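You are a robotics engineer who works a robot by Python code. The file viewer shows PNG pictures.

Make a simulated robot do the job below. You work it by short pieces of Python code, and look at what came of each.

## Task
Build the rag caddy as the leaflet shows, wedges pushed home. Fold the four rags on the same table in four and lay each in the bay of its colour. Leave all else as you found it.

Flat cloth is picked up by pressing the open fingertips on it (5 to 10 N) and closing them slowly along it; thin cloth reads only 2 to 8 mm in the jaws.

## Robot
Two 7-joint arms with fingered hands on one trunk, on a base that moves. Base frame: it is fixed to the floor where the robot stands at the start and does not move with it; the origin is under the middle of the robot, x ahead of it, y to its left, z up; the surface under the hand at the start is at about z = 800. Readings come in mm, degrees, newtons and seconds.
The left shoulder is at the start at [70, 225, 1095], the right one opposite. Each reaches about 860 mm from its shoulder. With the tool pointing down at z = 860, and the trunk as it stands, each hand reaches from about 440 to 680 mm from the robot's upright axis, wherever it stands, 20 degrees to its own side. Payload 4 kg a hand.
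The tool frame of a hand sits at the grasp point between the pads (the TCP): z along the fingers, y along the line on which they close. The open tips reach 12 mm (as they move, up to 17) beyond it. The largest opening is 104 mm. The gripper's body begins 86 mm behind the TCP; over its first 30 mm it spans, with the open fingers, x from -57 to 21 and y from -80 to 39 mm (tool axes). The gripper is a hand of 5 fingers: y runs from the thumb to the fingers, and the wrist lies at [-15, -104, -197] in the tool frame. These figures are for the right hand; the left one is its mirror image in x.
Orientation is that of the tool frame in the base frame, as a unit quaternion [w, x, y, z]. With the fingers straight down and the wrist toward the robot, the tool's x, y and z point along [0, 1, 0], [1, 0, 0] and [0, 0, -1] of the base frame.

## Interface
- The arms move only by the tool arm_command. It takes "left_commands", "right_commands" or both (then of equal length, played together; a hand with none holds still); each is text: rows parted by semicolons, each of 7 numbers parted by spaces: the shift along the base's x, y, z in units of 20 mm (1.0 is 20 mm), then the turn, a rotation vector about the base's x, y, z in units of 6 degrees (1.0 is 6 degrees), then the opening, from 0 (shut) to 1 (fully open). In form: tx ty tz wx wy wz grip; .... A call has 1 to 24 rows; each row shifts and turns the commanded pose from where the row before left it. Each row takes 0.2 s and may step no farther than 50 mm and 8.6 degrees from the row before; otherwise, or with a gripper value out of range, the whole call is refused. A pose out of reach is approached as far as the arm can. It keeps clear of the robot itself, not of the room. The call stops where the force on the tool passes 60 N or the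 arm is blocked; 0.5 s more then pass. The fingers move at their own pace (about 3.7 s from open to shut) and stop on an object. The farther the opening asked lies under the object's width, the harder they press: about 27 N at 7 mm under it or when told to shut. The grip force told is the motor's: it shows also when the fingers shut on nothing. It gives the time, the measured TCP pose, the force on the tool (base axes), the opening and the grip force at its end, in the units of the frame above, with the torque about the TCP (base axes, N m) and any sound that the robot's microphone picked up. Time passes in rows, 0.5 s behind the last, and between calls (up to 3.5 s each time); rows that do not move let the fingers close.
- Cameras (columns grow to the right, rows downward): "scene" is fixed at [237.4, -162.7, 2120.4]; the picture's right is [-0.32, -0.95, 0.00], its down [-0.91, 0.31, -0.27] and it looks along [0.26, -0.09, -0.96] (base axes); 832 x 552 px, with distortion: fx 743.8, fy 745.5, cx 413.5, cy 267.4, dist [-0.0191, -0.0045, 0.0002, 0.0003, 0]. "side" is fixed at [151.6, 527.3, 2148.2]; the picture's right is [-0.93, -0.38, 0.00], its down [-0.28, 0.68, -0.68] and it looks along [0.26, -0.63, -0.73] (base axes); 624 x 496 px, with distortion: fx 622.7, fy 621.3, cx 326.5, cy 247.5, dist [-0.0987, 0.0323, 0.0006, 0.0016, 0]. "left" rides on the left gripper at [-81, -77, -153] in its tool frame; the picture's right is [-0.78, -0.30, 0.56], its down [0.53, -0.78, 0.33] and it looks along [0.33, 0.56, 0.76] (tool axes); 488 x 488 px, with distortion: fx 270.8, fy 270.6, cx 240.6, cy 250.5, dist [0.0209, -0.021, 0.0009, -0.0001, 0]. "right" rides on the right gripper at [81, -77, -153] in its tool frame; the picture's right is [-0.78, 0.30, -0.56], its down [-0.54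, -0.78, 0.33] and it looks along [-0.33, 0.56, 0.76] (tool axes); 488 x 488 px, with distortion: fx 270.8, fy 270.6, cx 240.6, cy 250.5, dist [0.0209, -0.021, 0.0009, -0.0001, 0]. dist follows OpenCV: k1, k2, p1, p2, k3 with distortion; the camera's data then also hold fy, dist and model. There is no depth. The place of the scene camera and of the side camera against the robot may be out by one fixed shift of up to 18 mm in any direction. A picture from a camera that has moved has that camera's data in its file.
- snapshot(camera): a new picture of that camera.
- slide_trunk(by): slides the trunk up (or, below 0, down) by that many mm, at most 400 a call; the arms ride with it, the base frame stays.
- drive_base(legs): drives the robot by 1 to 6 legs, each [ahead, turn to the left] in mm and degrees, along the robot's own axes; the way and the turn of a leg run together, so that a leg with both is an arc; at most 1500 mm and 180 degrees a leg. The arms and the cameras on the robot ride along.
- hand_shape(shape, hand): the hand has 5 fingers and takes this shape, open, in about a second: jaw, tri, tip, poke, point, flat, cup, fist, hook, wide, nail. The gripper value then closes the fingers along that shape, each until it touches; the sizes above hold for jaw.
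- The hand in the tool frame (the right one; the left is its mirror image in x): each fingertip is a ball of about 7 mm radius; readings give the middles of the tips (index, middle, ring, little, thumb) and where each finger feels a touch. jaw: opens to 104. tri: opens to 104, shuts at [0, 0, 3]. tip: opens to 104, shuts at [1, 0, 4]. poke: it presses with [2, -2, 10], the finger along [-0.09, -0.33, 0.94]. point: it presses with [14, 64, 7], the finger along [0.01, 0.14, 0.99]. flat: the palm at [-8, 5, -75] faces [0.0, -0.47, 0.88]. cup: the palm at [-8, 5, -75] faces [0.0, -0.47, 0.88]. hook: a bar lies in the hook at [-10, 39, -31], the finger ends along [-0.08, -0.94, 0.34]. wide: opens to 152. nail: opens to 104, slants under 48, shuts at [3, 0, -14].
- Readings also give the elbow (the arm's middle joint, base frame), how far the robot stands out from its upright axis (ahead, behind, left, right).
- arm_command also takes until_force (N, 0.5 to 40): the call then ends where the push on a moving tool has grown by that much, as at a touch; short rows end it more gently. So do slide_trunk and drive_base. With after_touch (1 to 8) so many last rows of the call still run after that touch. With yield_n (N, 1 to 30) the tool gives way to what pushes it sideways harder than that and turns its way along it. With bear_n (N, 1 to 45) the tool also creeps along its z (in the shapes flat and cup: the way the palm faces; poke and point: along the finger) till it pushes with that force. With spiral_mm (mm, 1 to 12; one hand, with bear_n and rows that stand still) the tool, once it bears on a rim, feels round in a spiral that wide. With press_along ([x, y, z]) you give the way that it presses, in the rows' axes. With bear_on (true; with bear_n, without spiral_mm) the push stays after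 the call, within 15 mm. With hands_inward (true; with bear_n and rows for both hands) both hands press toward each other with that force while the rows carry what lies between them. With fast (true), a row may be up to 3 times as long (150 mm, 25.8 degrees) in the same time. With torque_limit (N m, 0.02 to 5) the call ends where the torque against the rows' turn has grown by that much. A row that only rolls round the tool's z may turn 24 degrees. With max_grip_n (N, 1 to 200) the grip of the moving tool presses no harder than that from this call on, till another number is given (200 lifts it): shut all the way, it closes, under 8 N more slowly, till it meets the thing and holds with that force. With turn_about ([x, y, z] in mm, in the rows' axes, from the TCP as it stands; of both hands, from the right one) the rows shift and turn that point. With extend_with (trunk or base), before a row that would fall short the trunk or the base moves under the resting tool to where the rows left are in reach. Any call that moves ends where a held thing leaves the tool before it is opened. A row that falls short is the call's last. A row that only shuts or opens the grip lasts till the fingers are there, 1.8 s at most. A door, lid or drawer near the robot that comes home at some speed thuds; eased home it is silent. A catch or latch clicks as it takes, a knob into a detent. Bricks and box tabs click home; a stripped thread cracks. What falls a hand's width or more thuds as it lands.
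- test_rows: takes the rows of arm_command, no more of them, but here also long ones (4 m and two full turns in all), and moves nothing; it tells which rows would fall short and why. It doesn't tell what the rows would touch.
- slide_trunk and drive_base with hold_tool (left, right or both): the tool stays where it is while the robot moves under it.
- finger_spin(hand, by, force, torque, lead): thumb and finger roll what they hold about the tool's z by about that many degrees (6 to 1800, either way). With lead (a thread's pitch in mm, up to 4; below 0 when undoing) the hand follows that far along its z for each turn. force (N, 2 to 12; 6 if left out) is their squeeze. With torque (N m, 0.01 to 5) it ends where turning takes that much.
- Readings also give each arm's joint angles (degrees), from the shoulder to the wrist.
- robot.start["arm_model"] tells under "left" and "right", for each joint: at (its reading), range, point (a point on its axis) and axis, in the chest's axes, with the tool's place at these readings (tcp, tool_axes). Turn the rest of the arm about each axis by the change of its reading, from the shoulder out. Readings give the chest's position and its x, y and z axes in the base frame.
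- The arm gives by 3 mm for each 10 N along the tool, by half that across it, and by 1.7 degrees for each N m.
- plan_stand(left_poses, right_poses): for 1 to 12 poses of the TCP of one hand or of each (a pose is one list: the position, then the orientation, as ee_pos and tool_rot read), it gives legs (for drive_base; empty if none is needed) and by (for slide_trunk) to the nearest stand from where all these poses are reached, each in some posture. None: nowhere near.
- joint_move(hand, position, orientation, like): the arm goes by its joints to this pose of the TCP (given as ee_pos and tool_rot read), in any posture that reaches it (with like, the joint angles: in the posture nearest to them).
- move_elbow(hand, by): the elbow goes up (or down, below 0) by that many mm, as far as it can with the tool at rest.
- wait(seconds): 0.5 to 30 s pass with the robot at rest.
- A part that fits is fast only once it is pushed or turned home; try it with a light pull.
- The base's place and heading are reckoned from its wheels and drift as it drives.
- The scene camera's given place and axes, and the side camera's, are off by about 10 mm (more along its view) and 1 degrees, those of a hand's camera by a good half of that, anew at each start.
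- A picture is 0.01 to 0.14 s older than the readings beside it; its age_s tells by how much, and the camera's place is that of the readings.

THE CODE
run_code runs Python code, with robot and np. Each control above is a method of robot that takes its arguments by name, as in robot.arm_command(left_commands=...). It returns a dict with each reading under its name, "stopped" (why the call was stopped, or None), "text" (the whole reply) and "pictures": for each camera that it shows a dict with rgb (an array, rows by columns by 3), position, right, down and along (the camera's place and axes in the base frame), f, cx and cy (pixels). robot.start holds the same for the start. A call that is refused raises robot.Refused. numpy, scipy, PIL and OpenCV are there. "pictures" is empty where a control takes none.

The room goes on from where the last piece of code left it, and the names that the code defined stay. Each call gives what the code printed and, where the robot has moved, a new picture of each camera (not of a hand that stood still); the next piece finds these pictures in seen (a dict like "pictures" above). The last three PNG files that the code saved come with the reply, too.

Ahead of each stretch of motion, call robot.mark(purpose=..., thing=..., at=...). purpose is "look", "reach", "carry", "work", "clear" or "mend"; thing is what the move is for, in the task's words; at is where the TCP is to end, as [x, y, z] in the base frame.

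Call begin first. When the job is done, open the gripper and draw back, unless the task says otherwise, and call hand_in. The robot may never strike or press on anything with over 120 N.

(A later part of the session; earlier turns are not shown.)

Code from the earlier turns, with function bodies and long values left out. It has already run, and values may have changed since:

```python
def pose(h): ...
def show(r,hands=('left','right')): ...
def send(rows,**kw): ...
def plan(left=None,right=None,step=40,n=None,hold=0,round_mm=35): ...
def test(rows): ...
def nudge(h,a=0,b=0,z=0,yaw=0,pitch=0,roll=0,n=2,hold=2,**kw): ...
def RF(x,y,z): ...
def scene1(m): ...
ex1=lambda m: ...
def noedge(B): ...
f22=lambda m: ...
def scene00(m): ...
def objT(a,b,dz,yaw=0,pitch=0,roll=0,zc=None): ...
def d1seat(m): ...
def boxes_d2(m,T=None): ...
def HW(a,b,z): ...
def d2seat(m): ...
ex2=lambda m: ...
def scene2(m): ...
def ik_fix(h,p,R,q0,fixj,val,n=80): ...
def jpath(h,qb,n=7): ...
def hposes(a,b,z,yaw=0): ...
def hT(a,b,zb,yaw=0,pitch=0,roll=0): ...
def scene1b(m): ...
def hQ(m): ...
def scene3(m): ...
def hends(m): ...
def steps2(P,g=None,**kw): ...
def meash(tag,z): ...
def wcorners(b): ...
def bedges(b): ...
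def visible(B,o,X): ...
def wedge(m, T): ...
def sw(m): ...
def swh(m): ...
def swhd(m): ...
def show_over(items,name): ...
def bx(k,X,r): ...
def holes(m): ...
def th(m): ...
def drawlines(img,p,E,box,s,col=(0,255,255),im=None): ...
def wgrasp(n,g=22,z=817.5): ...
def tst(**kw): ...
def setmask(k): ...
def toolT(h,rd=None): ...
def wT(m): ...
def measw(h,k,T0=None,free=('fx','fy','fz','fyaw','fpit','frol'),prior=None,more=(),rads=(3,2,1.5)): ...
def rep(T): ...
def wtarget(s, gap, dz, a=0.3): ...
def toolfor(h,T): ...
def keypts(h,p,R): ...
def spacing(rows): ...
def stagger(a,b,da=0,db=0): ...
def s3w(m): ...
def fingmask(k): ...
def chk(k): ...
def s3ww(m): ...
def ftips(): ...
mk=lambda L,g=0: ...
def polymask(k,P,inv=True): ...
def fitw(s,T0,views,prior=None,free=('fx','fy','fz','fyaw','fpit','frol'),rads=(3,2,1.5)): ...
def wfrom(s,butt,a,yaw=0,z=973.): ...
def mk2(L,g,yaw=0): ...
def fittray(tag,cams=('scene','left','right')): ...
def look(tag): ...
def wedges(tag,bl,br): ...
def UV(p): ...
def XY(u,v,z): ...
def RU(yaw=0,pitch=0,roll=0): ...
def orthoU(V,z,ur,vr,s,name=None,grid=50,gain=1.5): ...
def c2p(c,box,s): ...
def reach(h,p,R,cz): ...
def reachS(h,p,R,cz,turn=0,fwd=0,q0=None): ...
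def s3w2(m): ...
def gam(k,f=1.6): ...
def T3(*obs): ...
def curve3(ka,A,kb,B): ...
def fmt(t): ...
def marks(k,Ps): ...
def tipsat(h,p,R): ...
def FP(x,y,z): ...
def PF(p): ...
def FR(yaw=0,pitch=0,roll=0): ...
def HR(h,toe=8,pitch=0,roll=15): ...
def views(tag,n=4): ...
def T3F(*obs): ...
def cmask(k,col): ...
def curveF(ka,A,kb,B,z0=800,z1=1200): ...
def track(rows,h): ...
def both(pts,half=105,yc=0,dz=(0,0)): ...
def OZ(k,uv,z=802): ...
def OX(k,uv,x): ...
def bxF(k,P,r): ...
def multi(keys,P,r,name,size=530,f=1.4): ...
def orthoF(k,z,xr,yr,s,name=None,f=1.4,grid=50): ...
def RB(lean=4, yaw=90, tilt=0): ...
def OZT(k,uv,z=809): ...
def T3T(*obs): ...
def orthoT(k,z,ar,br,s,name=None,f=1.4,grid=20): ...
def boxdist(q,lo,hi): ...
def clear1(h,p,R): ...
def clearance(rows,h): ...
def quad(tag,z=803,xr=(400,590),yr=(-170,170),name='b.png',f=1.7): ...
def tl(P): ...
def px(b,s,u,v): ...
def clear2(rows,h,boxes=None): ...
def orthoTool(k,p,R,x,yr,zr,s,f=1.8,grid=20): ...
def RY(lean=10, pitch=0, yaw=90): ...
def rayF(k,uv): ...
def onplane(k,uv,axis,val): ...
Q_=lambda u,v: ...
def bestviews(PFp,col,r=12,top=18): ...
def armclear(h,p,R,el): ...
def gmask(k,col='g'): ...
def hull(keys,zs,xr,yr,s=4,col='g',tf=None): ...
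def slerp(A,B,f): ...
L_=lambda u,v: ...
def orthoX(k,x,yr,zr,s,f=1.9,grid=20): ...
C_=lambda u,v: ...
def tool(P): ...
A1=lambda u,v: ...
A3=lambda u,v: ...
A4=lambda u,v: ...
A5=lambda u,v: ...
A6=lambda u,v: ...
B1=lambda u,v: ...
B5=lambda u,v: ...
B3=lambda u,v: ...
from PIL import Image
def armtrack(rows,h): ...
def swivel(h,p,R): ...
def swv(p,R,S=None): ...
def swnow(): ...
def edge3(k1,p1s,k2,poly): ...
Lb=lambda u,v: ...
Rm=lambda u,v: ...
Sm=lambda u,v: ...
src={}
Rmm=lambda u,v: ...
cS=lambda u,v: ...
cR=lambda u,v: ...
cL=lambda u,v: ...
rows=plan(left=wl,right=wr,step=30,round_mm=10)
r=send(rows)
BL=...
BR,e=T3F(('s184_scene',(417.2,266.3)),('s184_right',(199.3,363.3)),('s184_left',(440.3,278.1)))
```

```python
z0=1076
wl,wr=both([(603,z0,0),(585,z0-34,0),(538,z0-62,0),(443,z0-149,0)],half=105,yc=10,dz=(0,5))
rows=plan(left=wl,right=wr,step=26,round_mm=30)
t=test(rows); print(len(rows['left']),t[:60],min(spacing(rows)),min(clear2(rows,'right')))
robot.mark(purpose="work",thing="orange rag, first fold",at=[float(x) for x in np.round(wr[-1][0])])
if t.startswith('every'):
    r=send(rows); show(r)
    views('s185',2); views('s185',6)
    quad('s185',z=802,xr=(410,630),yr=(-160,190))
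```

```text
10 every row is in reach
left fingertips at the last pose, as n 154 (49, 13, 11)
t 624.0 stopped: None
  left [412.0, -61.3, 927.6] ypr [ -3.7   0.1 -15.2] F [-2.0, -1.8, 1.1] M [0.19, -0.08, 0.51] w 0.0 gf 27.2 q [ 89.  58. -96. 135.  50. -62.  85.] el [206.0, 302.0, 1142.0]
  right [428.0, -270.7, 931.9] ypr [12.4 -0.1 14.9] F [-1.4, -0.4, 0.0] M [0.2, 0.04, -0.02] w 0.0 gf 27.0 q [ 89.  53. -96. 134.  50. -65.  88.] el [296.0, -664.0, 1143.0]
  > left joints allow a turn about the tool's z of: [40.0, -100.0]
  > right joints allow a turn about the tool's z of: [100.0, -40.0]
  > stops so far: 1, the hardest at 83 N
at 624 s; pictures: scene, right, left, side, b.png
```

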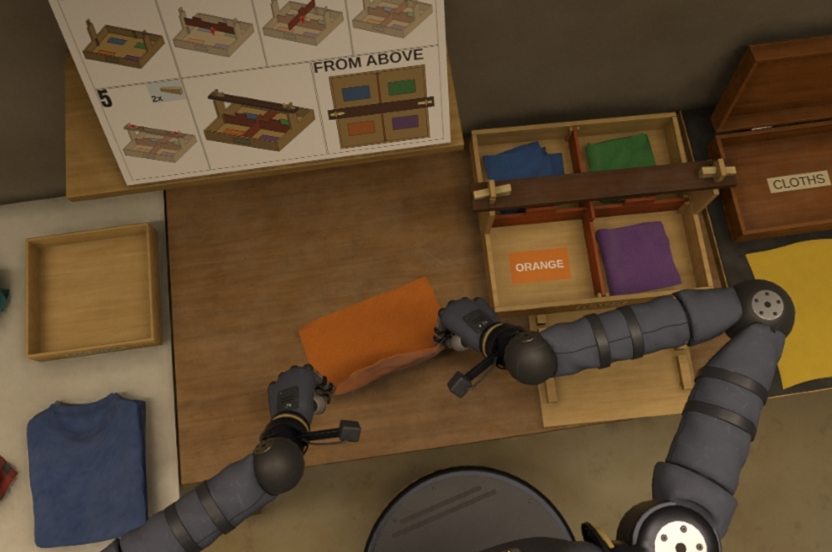

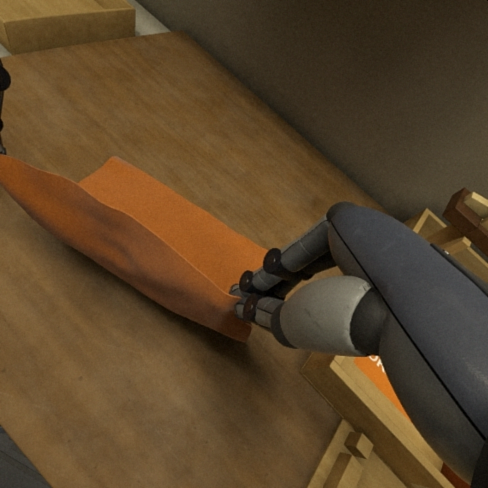

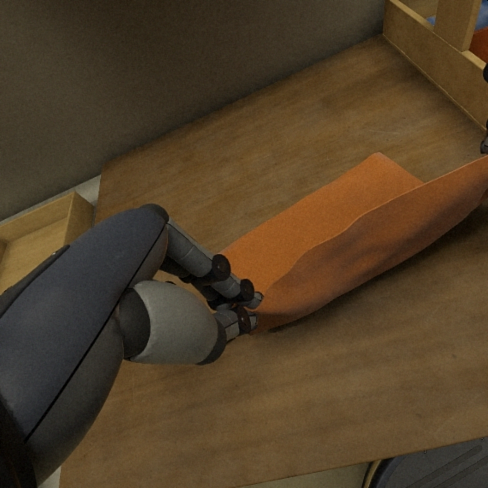

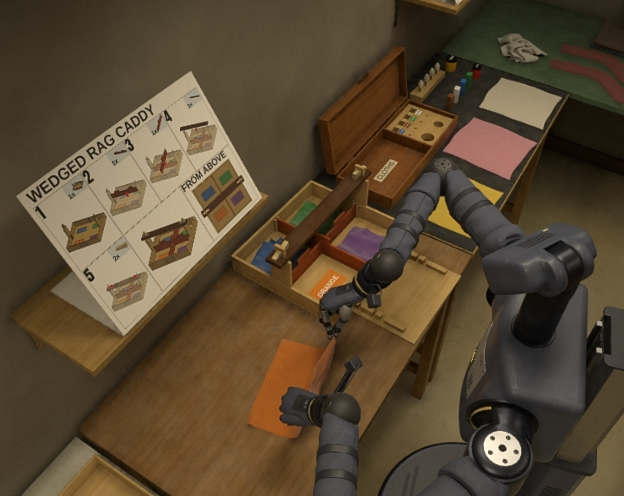

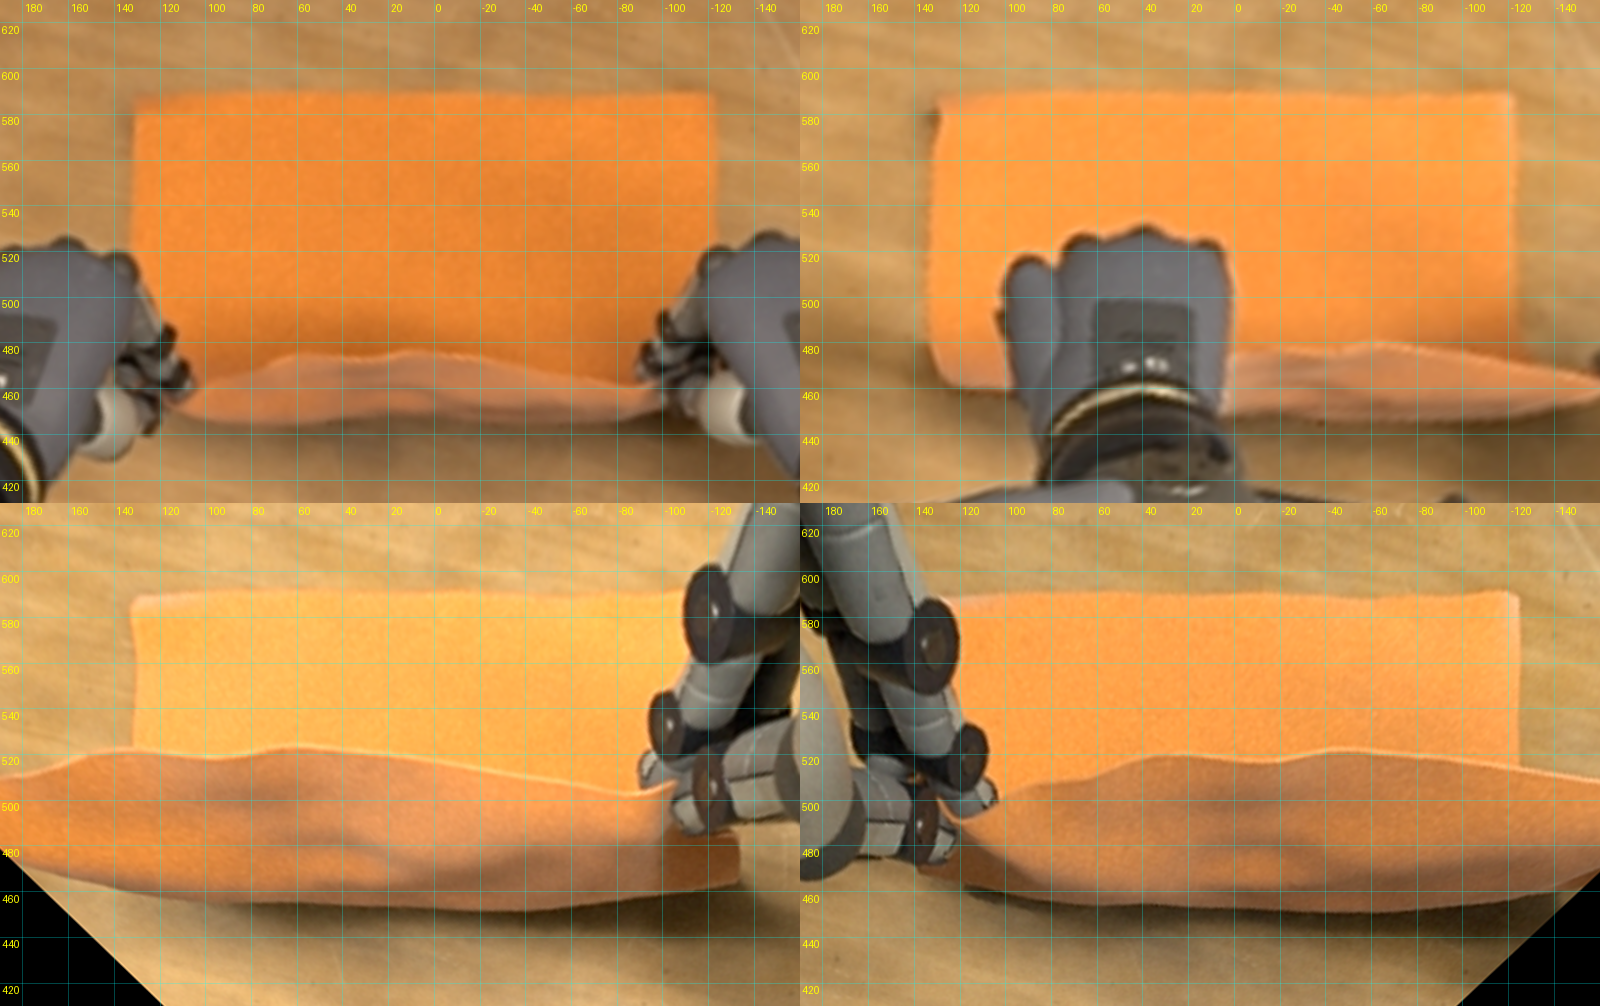

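```python
wl=[(FP(492,113,900),HR('left',8,8,15),0),(FP(543,111.5,856),HR('left',8,18,15),0),(FP(564,111,828),HR('left',8,22,15),0)]
wr=[(FP(494,-99,903),HR('right',8,8,15),0),(FP(547,-101.5,858),HR('right',8,18,15),0),(FP(569,-102,828),HR('right',8,22,15),0)]
rows=plan(left=wl,right=wr,step=20,round_mm=24)
t=test(rows); print(len(rows['left']),t[:60],min(spacing(rows)),min(clear2(rows,'right')))
robot.mark(purpose="work",thing="orange rag, first fold",at=[float(x) for x in np.round(wr[-1][0])])
if t.startswith('every') and min(clear2(rows,'right'))[0]>15:
    r=send(rows); show(r)
    views('s186',2); views('s186',6)
    quad('s186',z=804,xr=(430,630),yr=(-160,190))
    Image.fromarray(np.hstack([gam('s186_left',1.6),gam('s186_right',1.6)])).resize((1600,800),Image.LANCZOS).save('c.png')
```

```text
10 every row is in reach
left fingertips at the last pose, as n 138 (53, 19, 1)
t 626.7 stopped: None
  left [533.2, -56.9, 828.2] ypr [ -3.6  21.9 -14.6] F [-1.4, -1.5, -1.2] M [0.18, -0.08, 0.17] w 0.0 gf 27.1 q [ 83.  36. -98.  88.  82. -58.  53.] el [293.0, 220.0, 1110.0]
  right [554.3, -268.6, 828.1] ypr [12.6 21.9 15. ] F [-0.9, -1.1, 1.3] M [0.02, -0.05, 0.02] w 0.0 gf 27.0 q [ 82.  35. -98.  86.  82. -58.  52.] el [356.0, -578.0, 1108.0]
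  > left joints allow a turn about the tool's z of: [100.0, -110.0]
  > right joints allow a turn about the tool's z of: [110.0, -100.0]
  > stops so far: 1, the hardest at 83 N
at 627 s; pictures: scene, right, left, side, b.png, c.png
```

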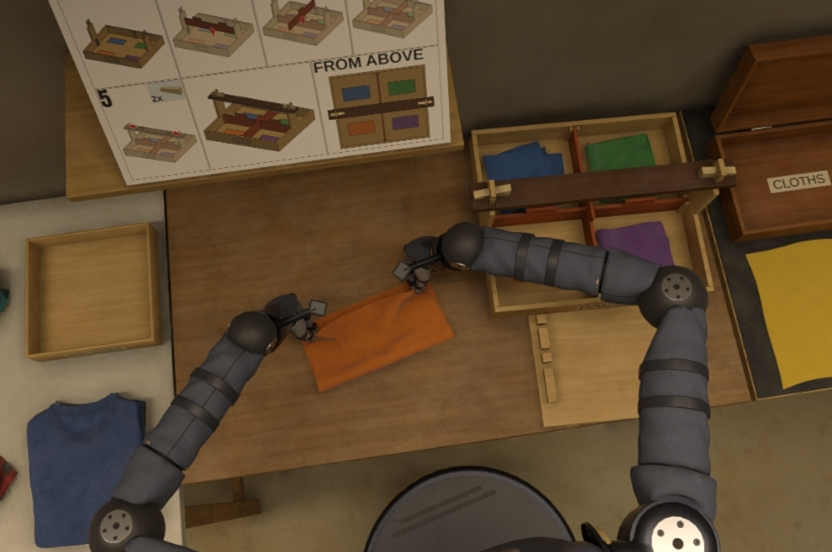

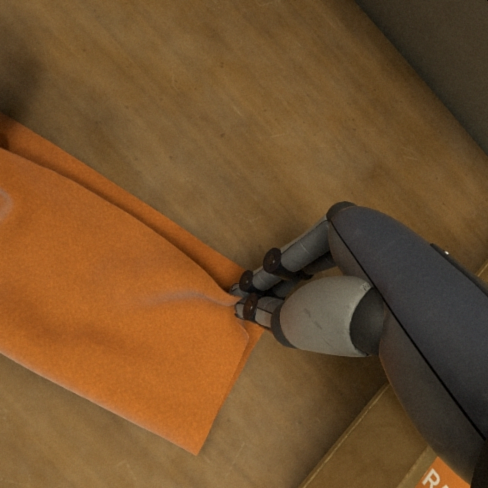

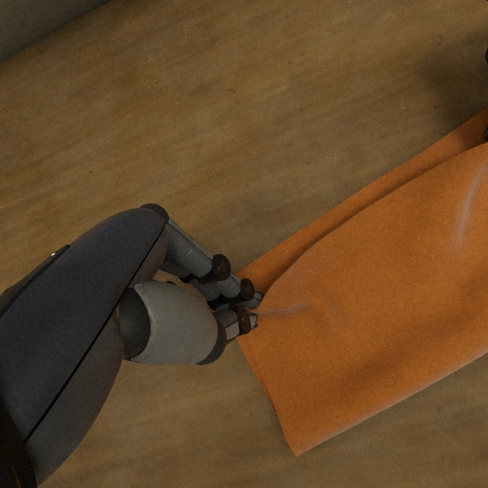

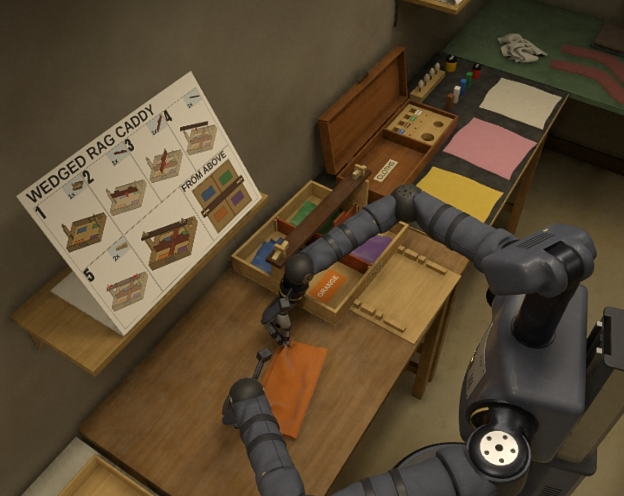

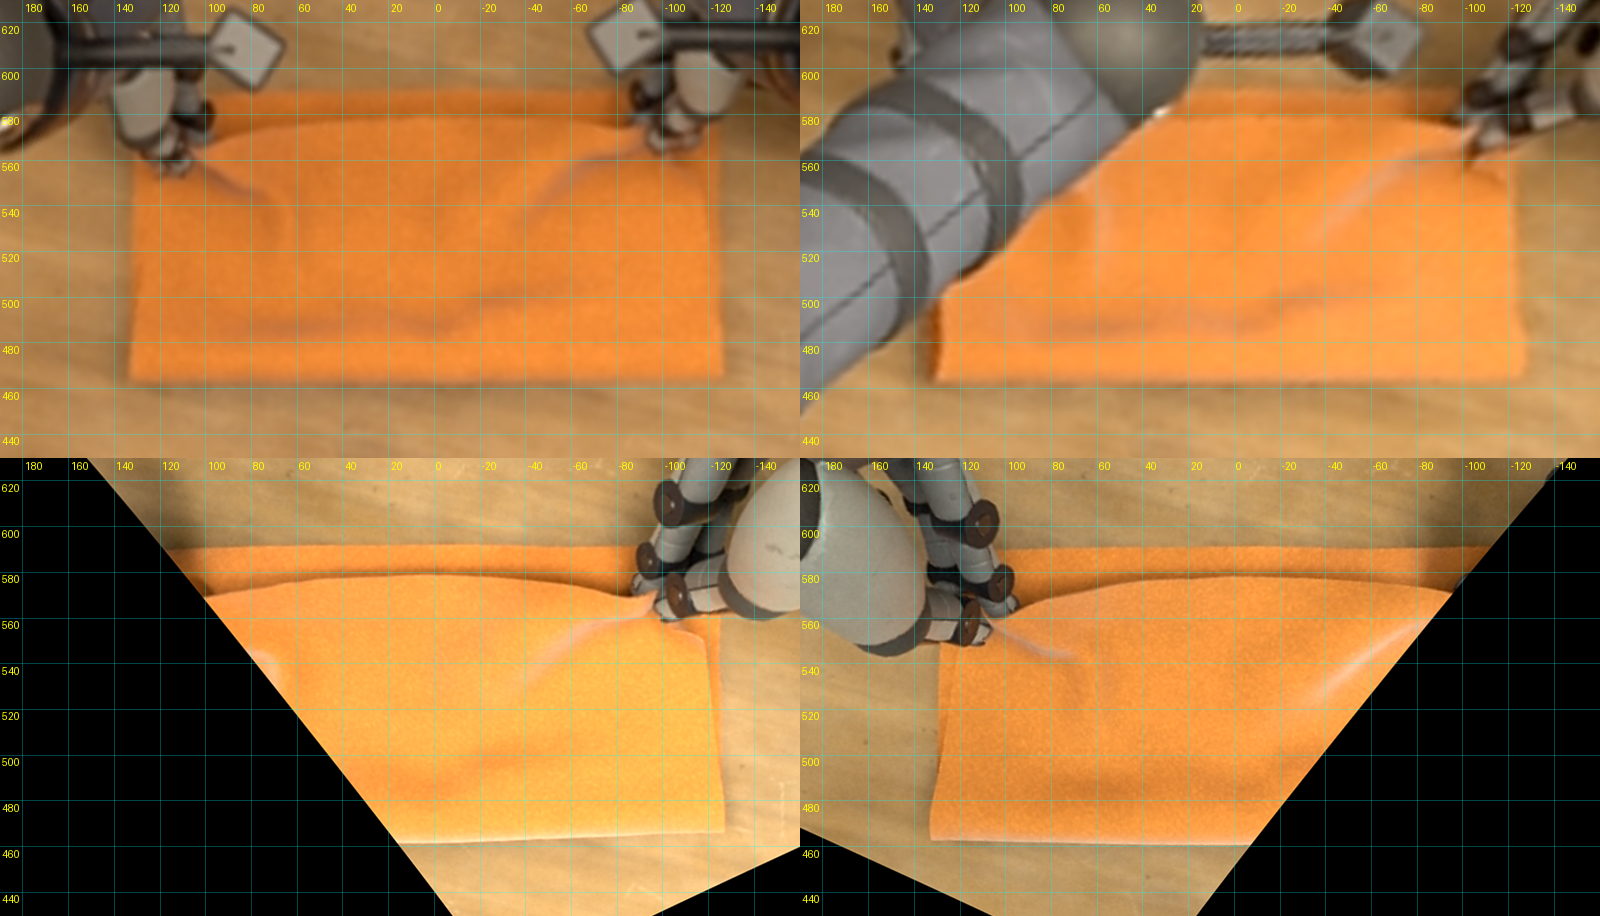

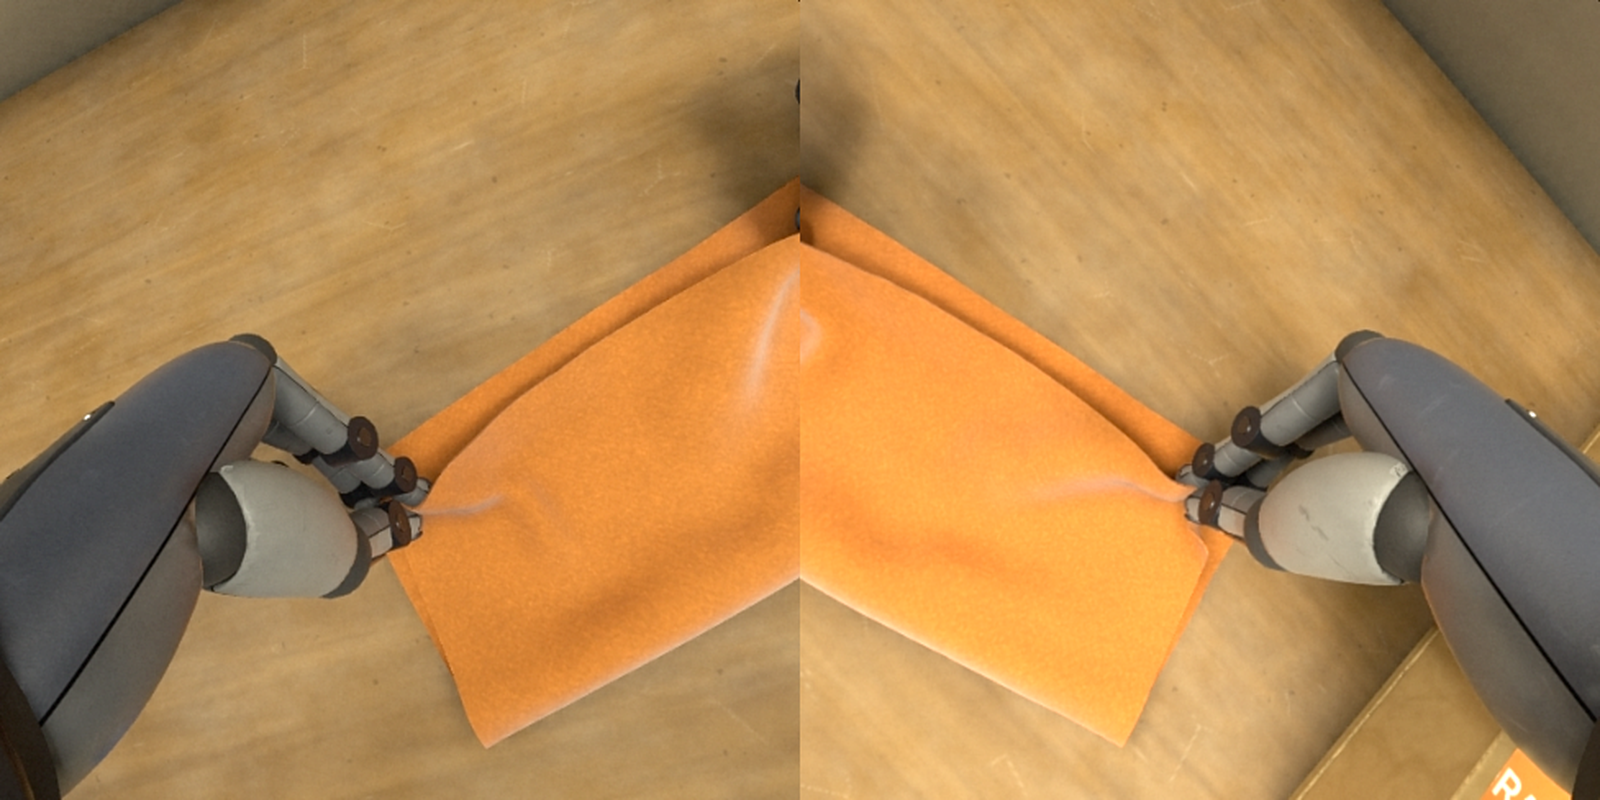

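```python
wl=[(FP(575,113,822),HR('left',8,23,15),0)]
wr=[(FP(578.5,-104.5,822),HR('right',8,23,15),0)]
robot.mark(purpose="work",thing="orange rag, first fold",at=[float(x) for x in np.round(wr[-1][0])])
rows=plan(left=wl,right=wr,n=3); r=send(rows); print(r['stopped'])
wl=[(FP(580,113,824),HR('left',8,23,15),0.26),(FP(588,114,834),HR('left',8,23,15),0.26)]
wr=[(FP(583.5,-104.5,824),HR('right',8,23,15),0.26),(FP(591.5,-105.5,834),HR('right',8,23,15),0.26)]
rows=plan(left=wl,right=wr,n=6,round_mm=4); print([x[6] for x in rows['left']],min(clear2(rows,'right')))
robot.mark(purpose="clear",thing="orange rag",at=[float(x) for x in np.round(wr[-1][0])])
r=send(rows); show(r)
views('s187',2); views('s187',6)
quad('s187',z=804,xr=(430,630),yr=(-160,190))
Image.fromarray(np.hstack([gam('s187_left',1.6),gam('s187_right',1.6)])).resize((1600,800),Image.LANCZOS).save('c.png')
```

```text
None
[0.26, 0.26, 0.26, 0.26, 0.26, 0.26] (33, 16, 0)
t 629.5 stopped: None
  left [556.6, -51.5, 834.3] ypr [ -3.9  23.  -15.4] F [-2.5, -0.8, -0.4] M [-0.06, -0.31, 0.11] w 28.4 gf 0.2 q [ 82.  34. -96.  80.  86. -60.  46.] el [301.0, 208.0, 1108.0]
  right [576.4, -270.0, 834.5] ypr [12.3 23.  14.6] F [-0.4, -1.1, -2.8] M [0.37, -0.08, -0.17] w 28.4 gf 0.0 q [ 83.  32. -96.  79.  86. -60.  47.] el [363.0, -564.0, 1108.0]
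  > left joints allow a turn about the tool's z of: [90.0, -100.0]
  > right joints allow a turn about the tool's z of: [100.0, -80.0]
  > stops so far: 1, the hardest at 83 N
at 629 s; pictures: scene, right, left, side, b.png, c.png
```

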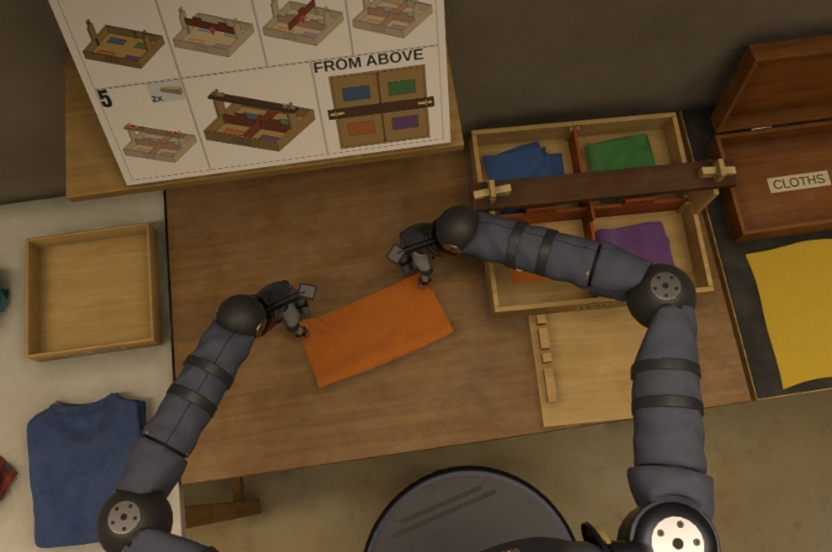

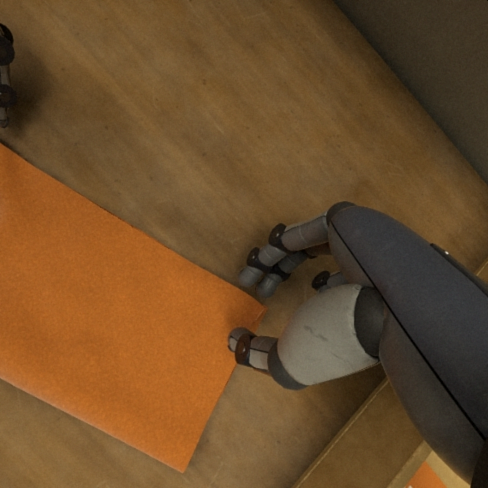

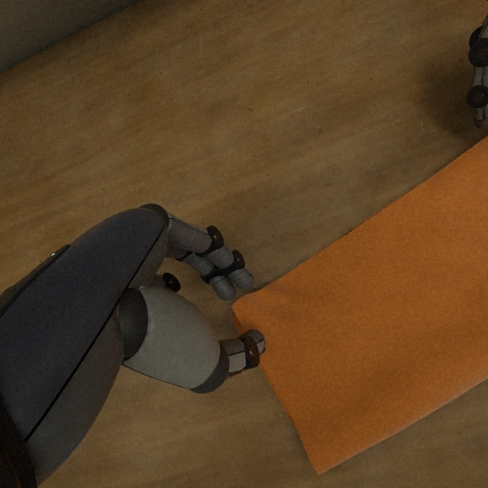

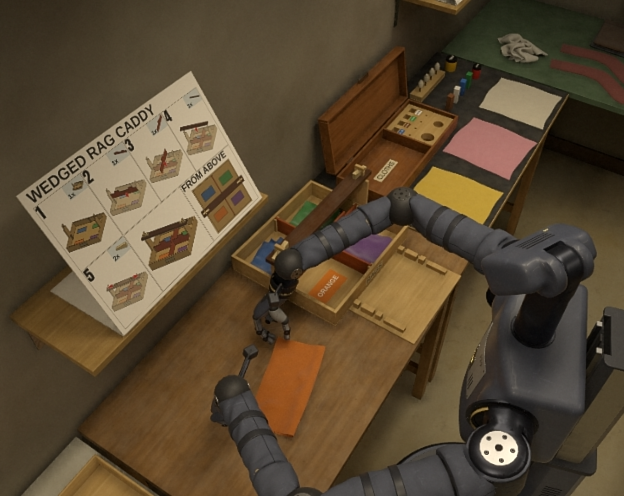

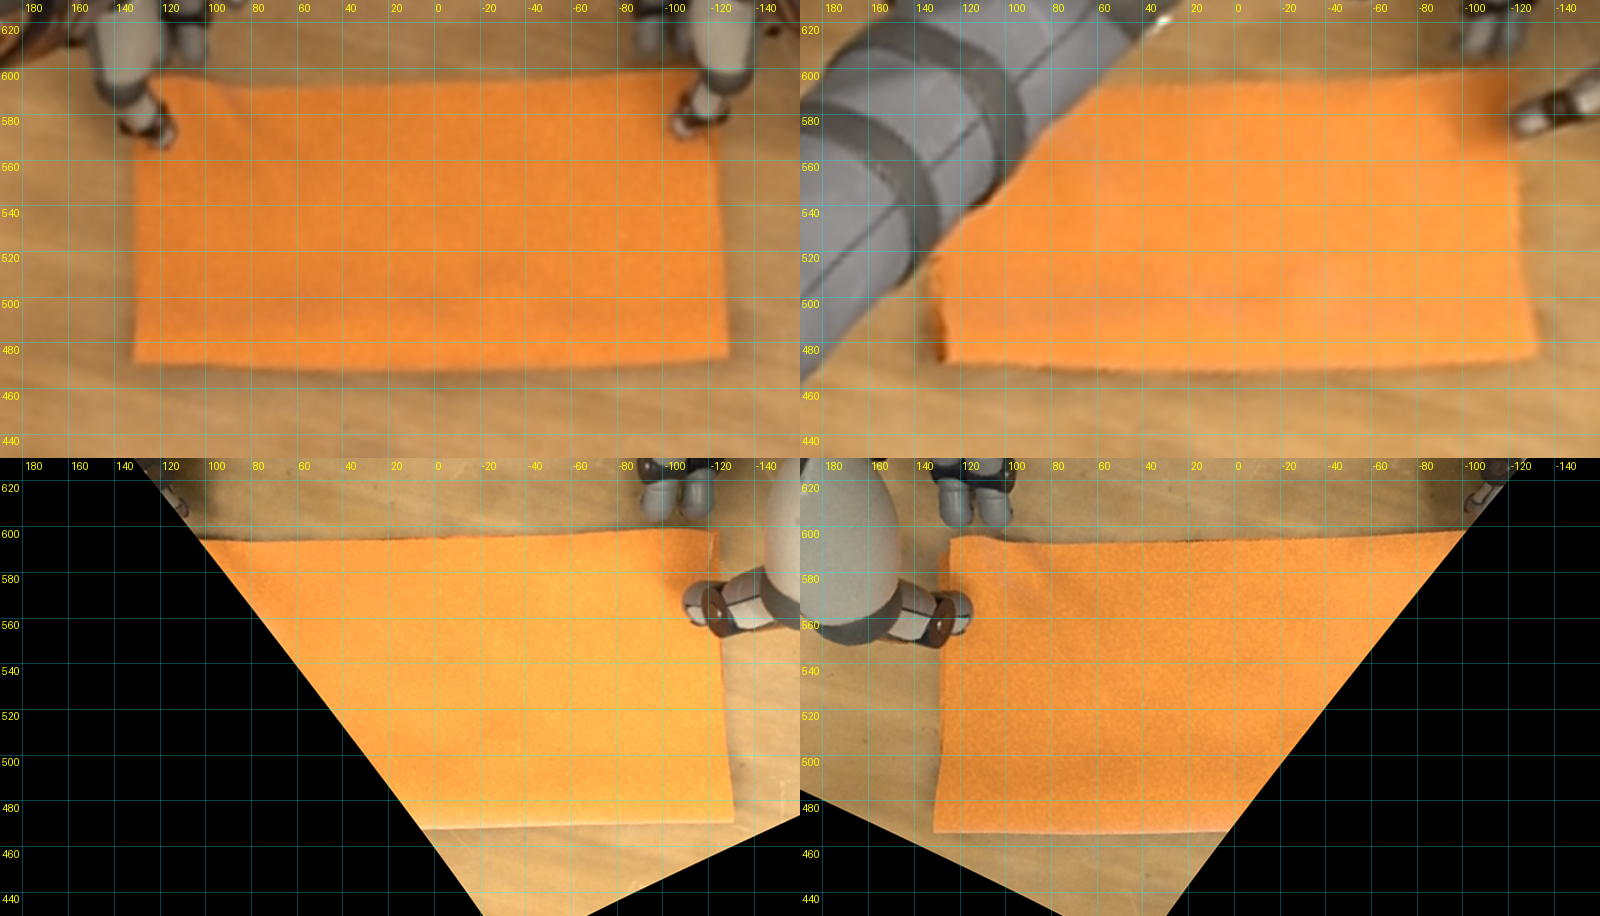

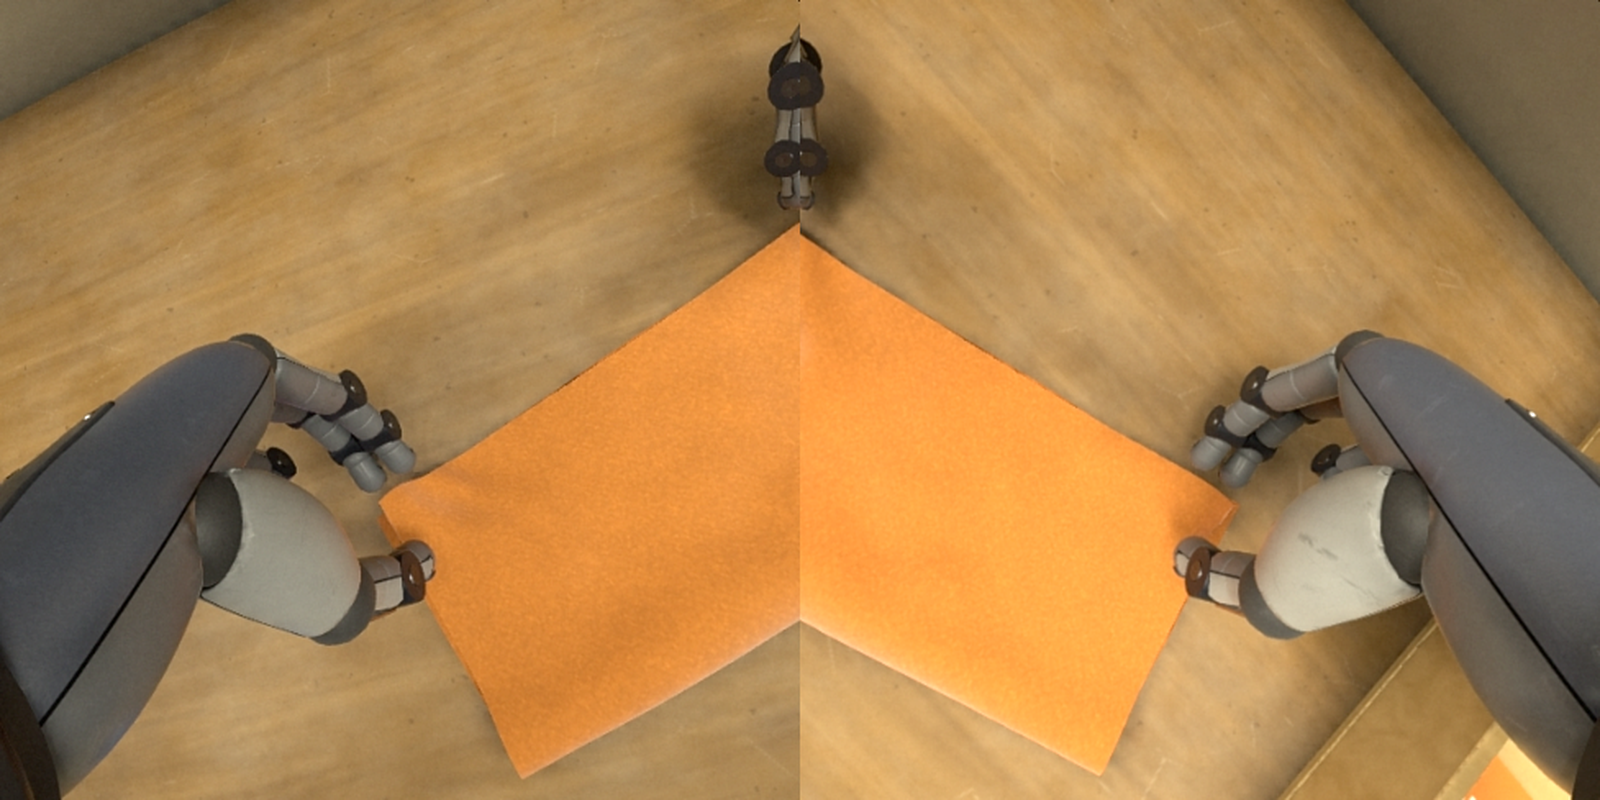

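```python
Rs=FR(91,0,0); cx_,cy_=531,2.5
wr=[(FP(580,-75,868),FR(32,12,9),0.44),(FP(539,-7,858),FR(84,0,0),0.44),(FP(cx_,cy_,838),Rs,0.44),(FP(cx_,cy_,817),Rs,0.44)]
wl=[(FP(598,145,875),HR('left',8,12,14),0.26),(FP(610,235,915),HR('left',8,-8,10),0.26)]
rows=plan(left=wl,right=wr,step=44,round_mm=20)
t=test(rows); print(len(rows['right']),t[:50],spacing(rows),min(clear2(rows,'right')))
robot.mark(purpose="reach",thing="orange rag, middle of the strip",at=[float(x) for x in np.round(wr[-1][0])])
if t.startswith('every') and min(spacing(rows))>110 and min(clear2(rows,'right'))[0]>15:
    r=send(rows); show(r)
    views('s188',4)
    quad('s188',z=804,xr=(430,630),yr=(-160,190))
```

```text
13 every row is in reach
left fingertips at the last  [144, 146, 151, 159, 173, 189, 205, 222, 231, 233, 234, 234, 240] (36, 16, 0)
t 632.4 stopped: None
  left [570.0, 70.6, 915.0] ypr [-3.3 -7.8 -9.9] F [0.0, -0.9, -0.8] M [-0.02, -0.01, 0.13] w 28.4 gf 0.1 q [ 86.  60. -95. 103.  59. -43.  53.] el [195.0, 308.0, 1133.0]
  right [508.7, -167.3, 816.6] ypr [95.4 -0.   0.1] F [-1.5, -1.6, -0.5] M [0.23, -0.06, -0.04] w 45.0 gf 0.0 q [ 73.  25. -88.  81. 101. -54. -45.] el [366.0, -528.0, 1059.0]
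  > left joints allow a turn about the tool's z of: [20.0, -150.0]
  > right joints allow a turn about the tool's z of: [200.0, -120.0]
  > stops so far: 1, the hardest at 83 N
at 632 s; pictures: scene, right, left, side, b.png
```

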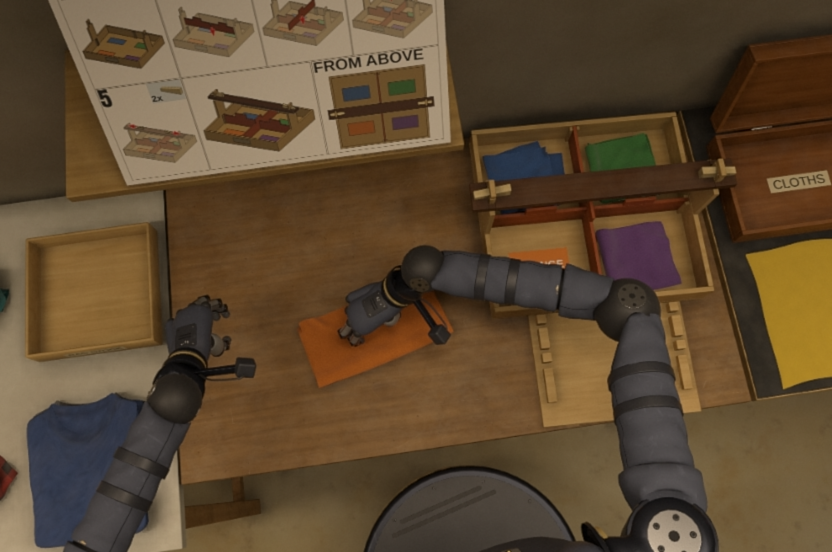

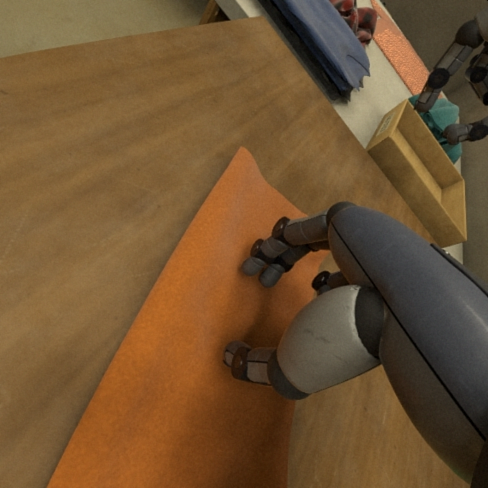

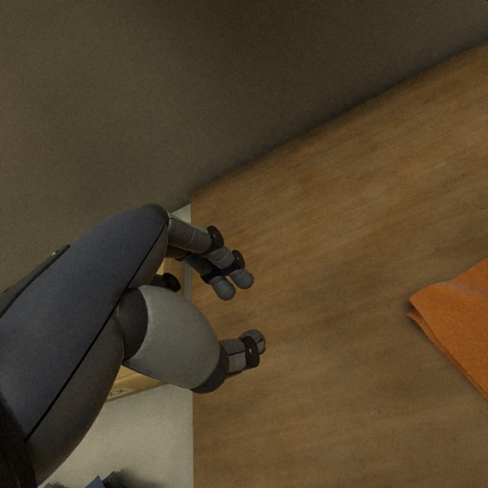

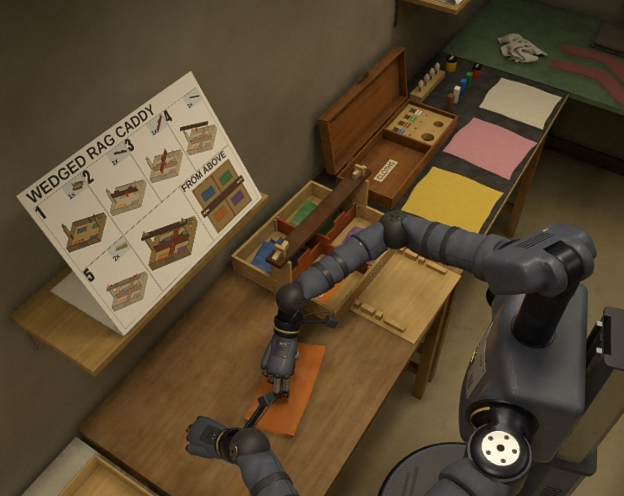

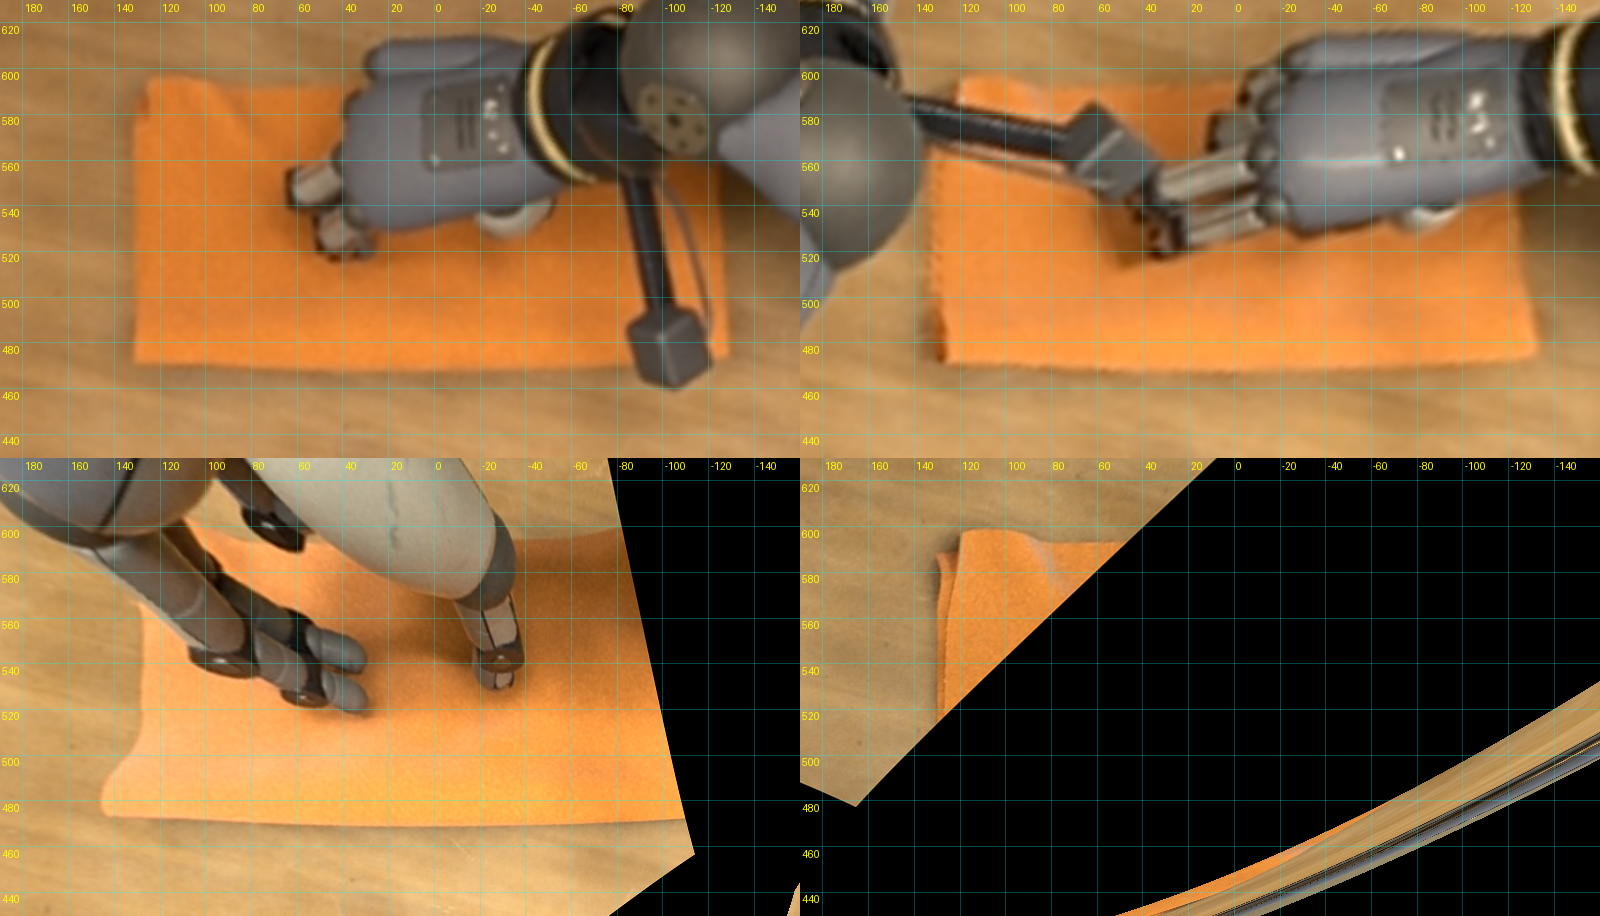

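```python
robot.mark(purpose="work",thing="orange rag, second fold",at=[float(x) for x in np.round(FP(cx_,cy_,955))])
r=send({'right':[[0]*6+[0.44]]*5+[[0]*6+[0]]*3},bear_n=9); show(r,['right']); print(r['right_fingertips'])
views('s189',4)
quad('s189',z=804,xr=(430,630),yr=(-160,190))
```

```text
t 636.9 stopped: None
  right [509.0, -166.4, 811.9] ypr [95.3 -0.1 -0.2] F [-0.9, -1.0, 9.6] M [0.02, -0.18, -0.21] w 0.0 gf 26.5 q [ 72.  25. -88.  80. 100. -53. -45.] el [366.0, -527.0, 1055.0]
  > left_mean force: [-0.43, -0.59, -1.91]
  > right_mean force: [-2.4, -1.61, 8.05]
  > right joints allow a turn about the tool's z of: [210.0, -120.0]
  > stops so far: 1, the hardest at 83 N
[[9.4, -1.7, 3.8], [-9.3, -2.8, 3.5], [-25.4, -5.6, -64.4], [-36.0, -6.5, -70.6], [1.1, -13.8, 2.2]]
at 637 s; pictures: scene, right, side, b.png
```

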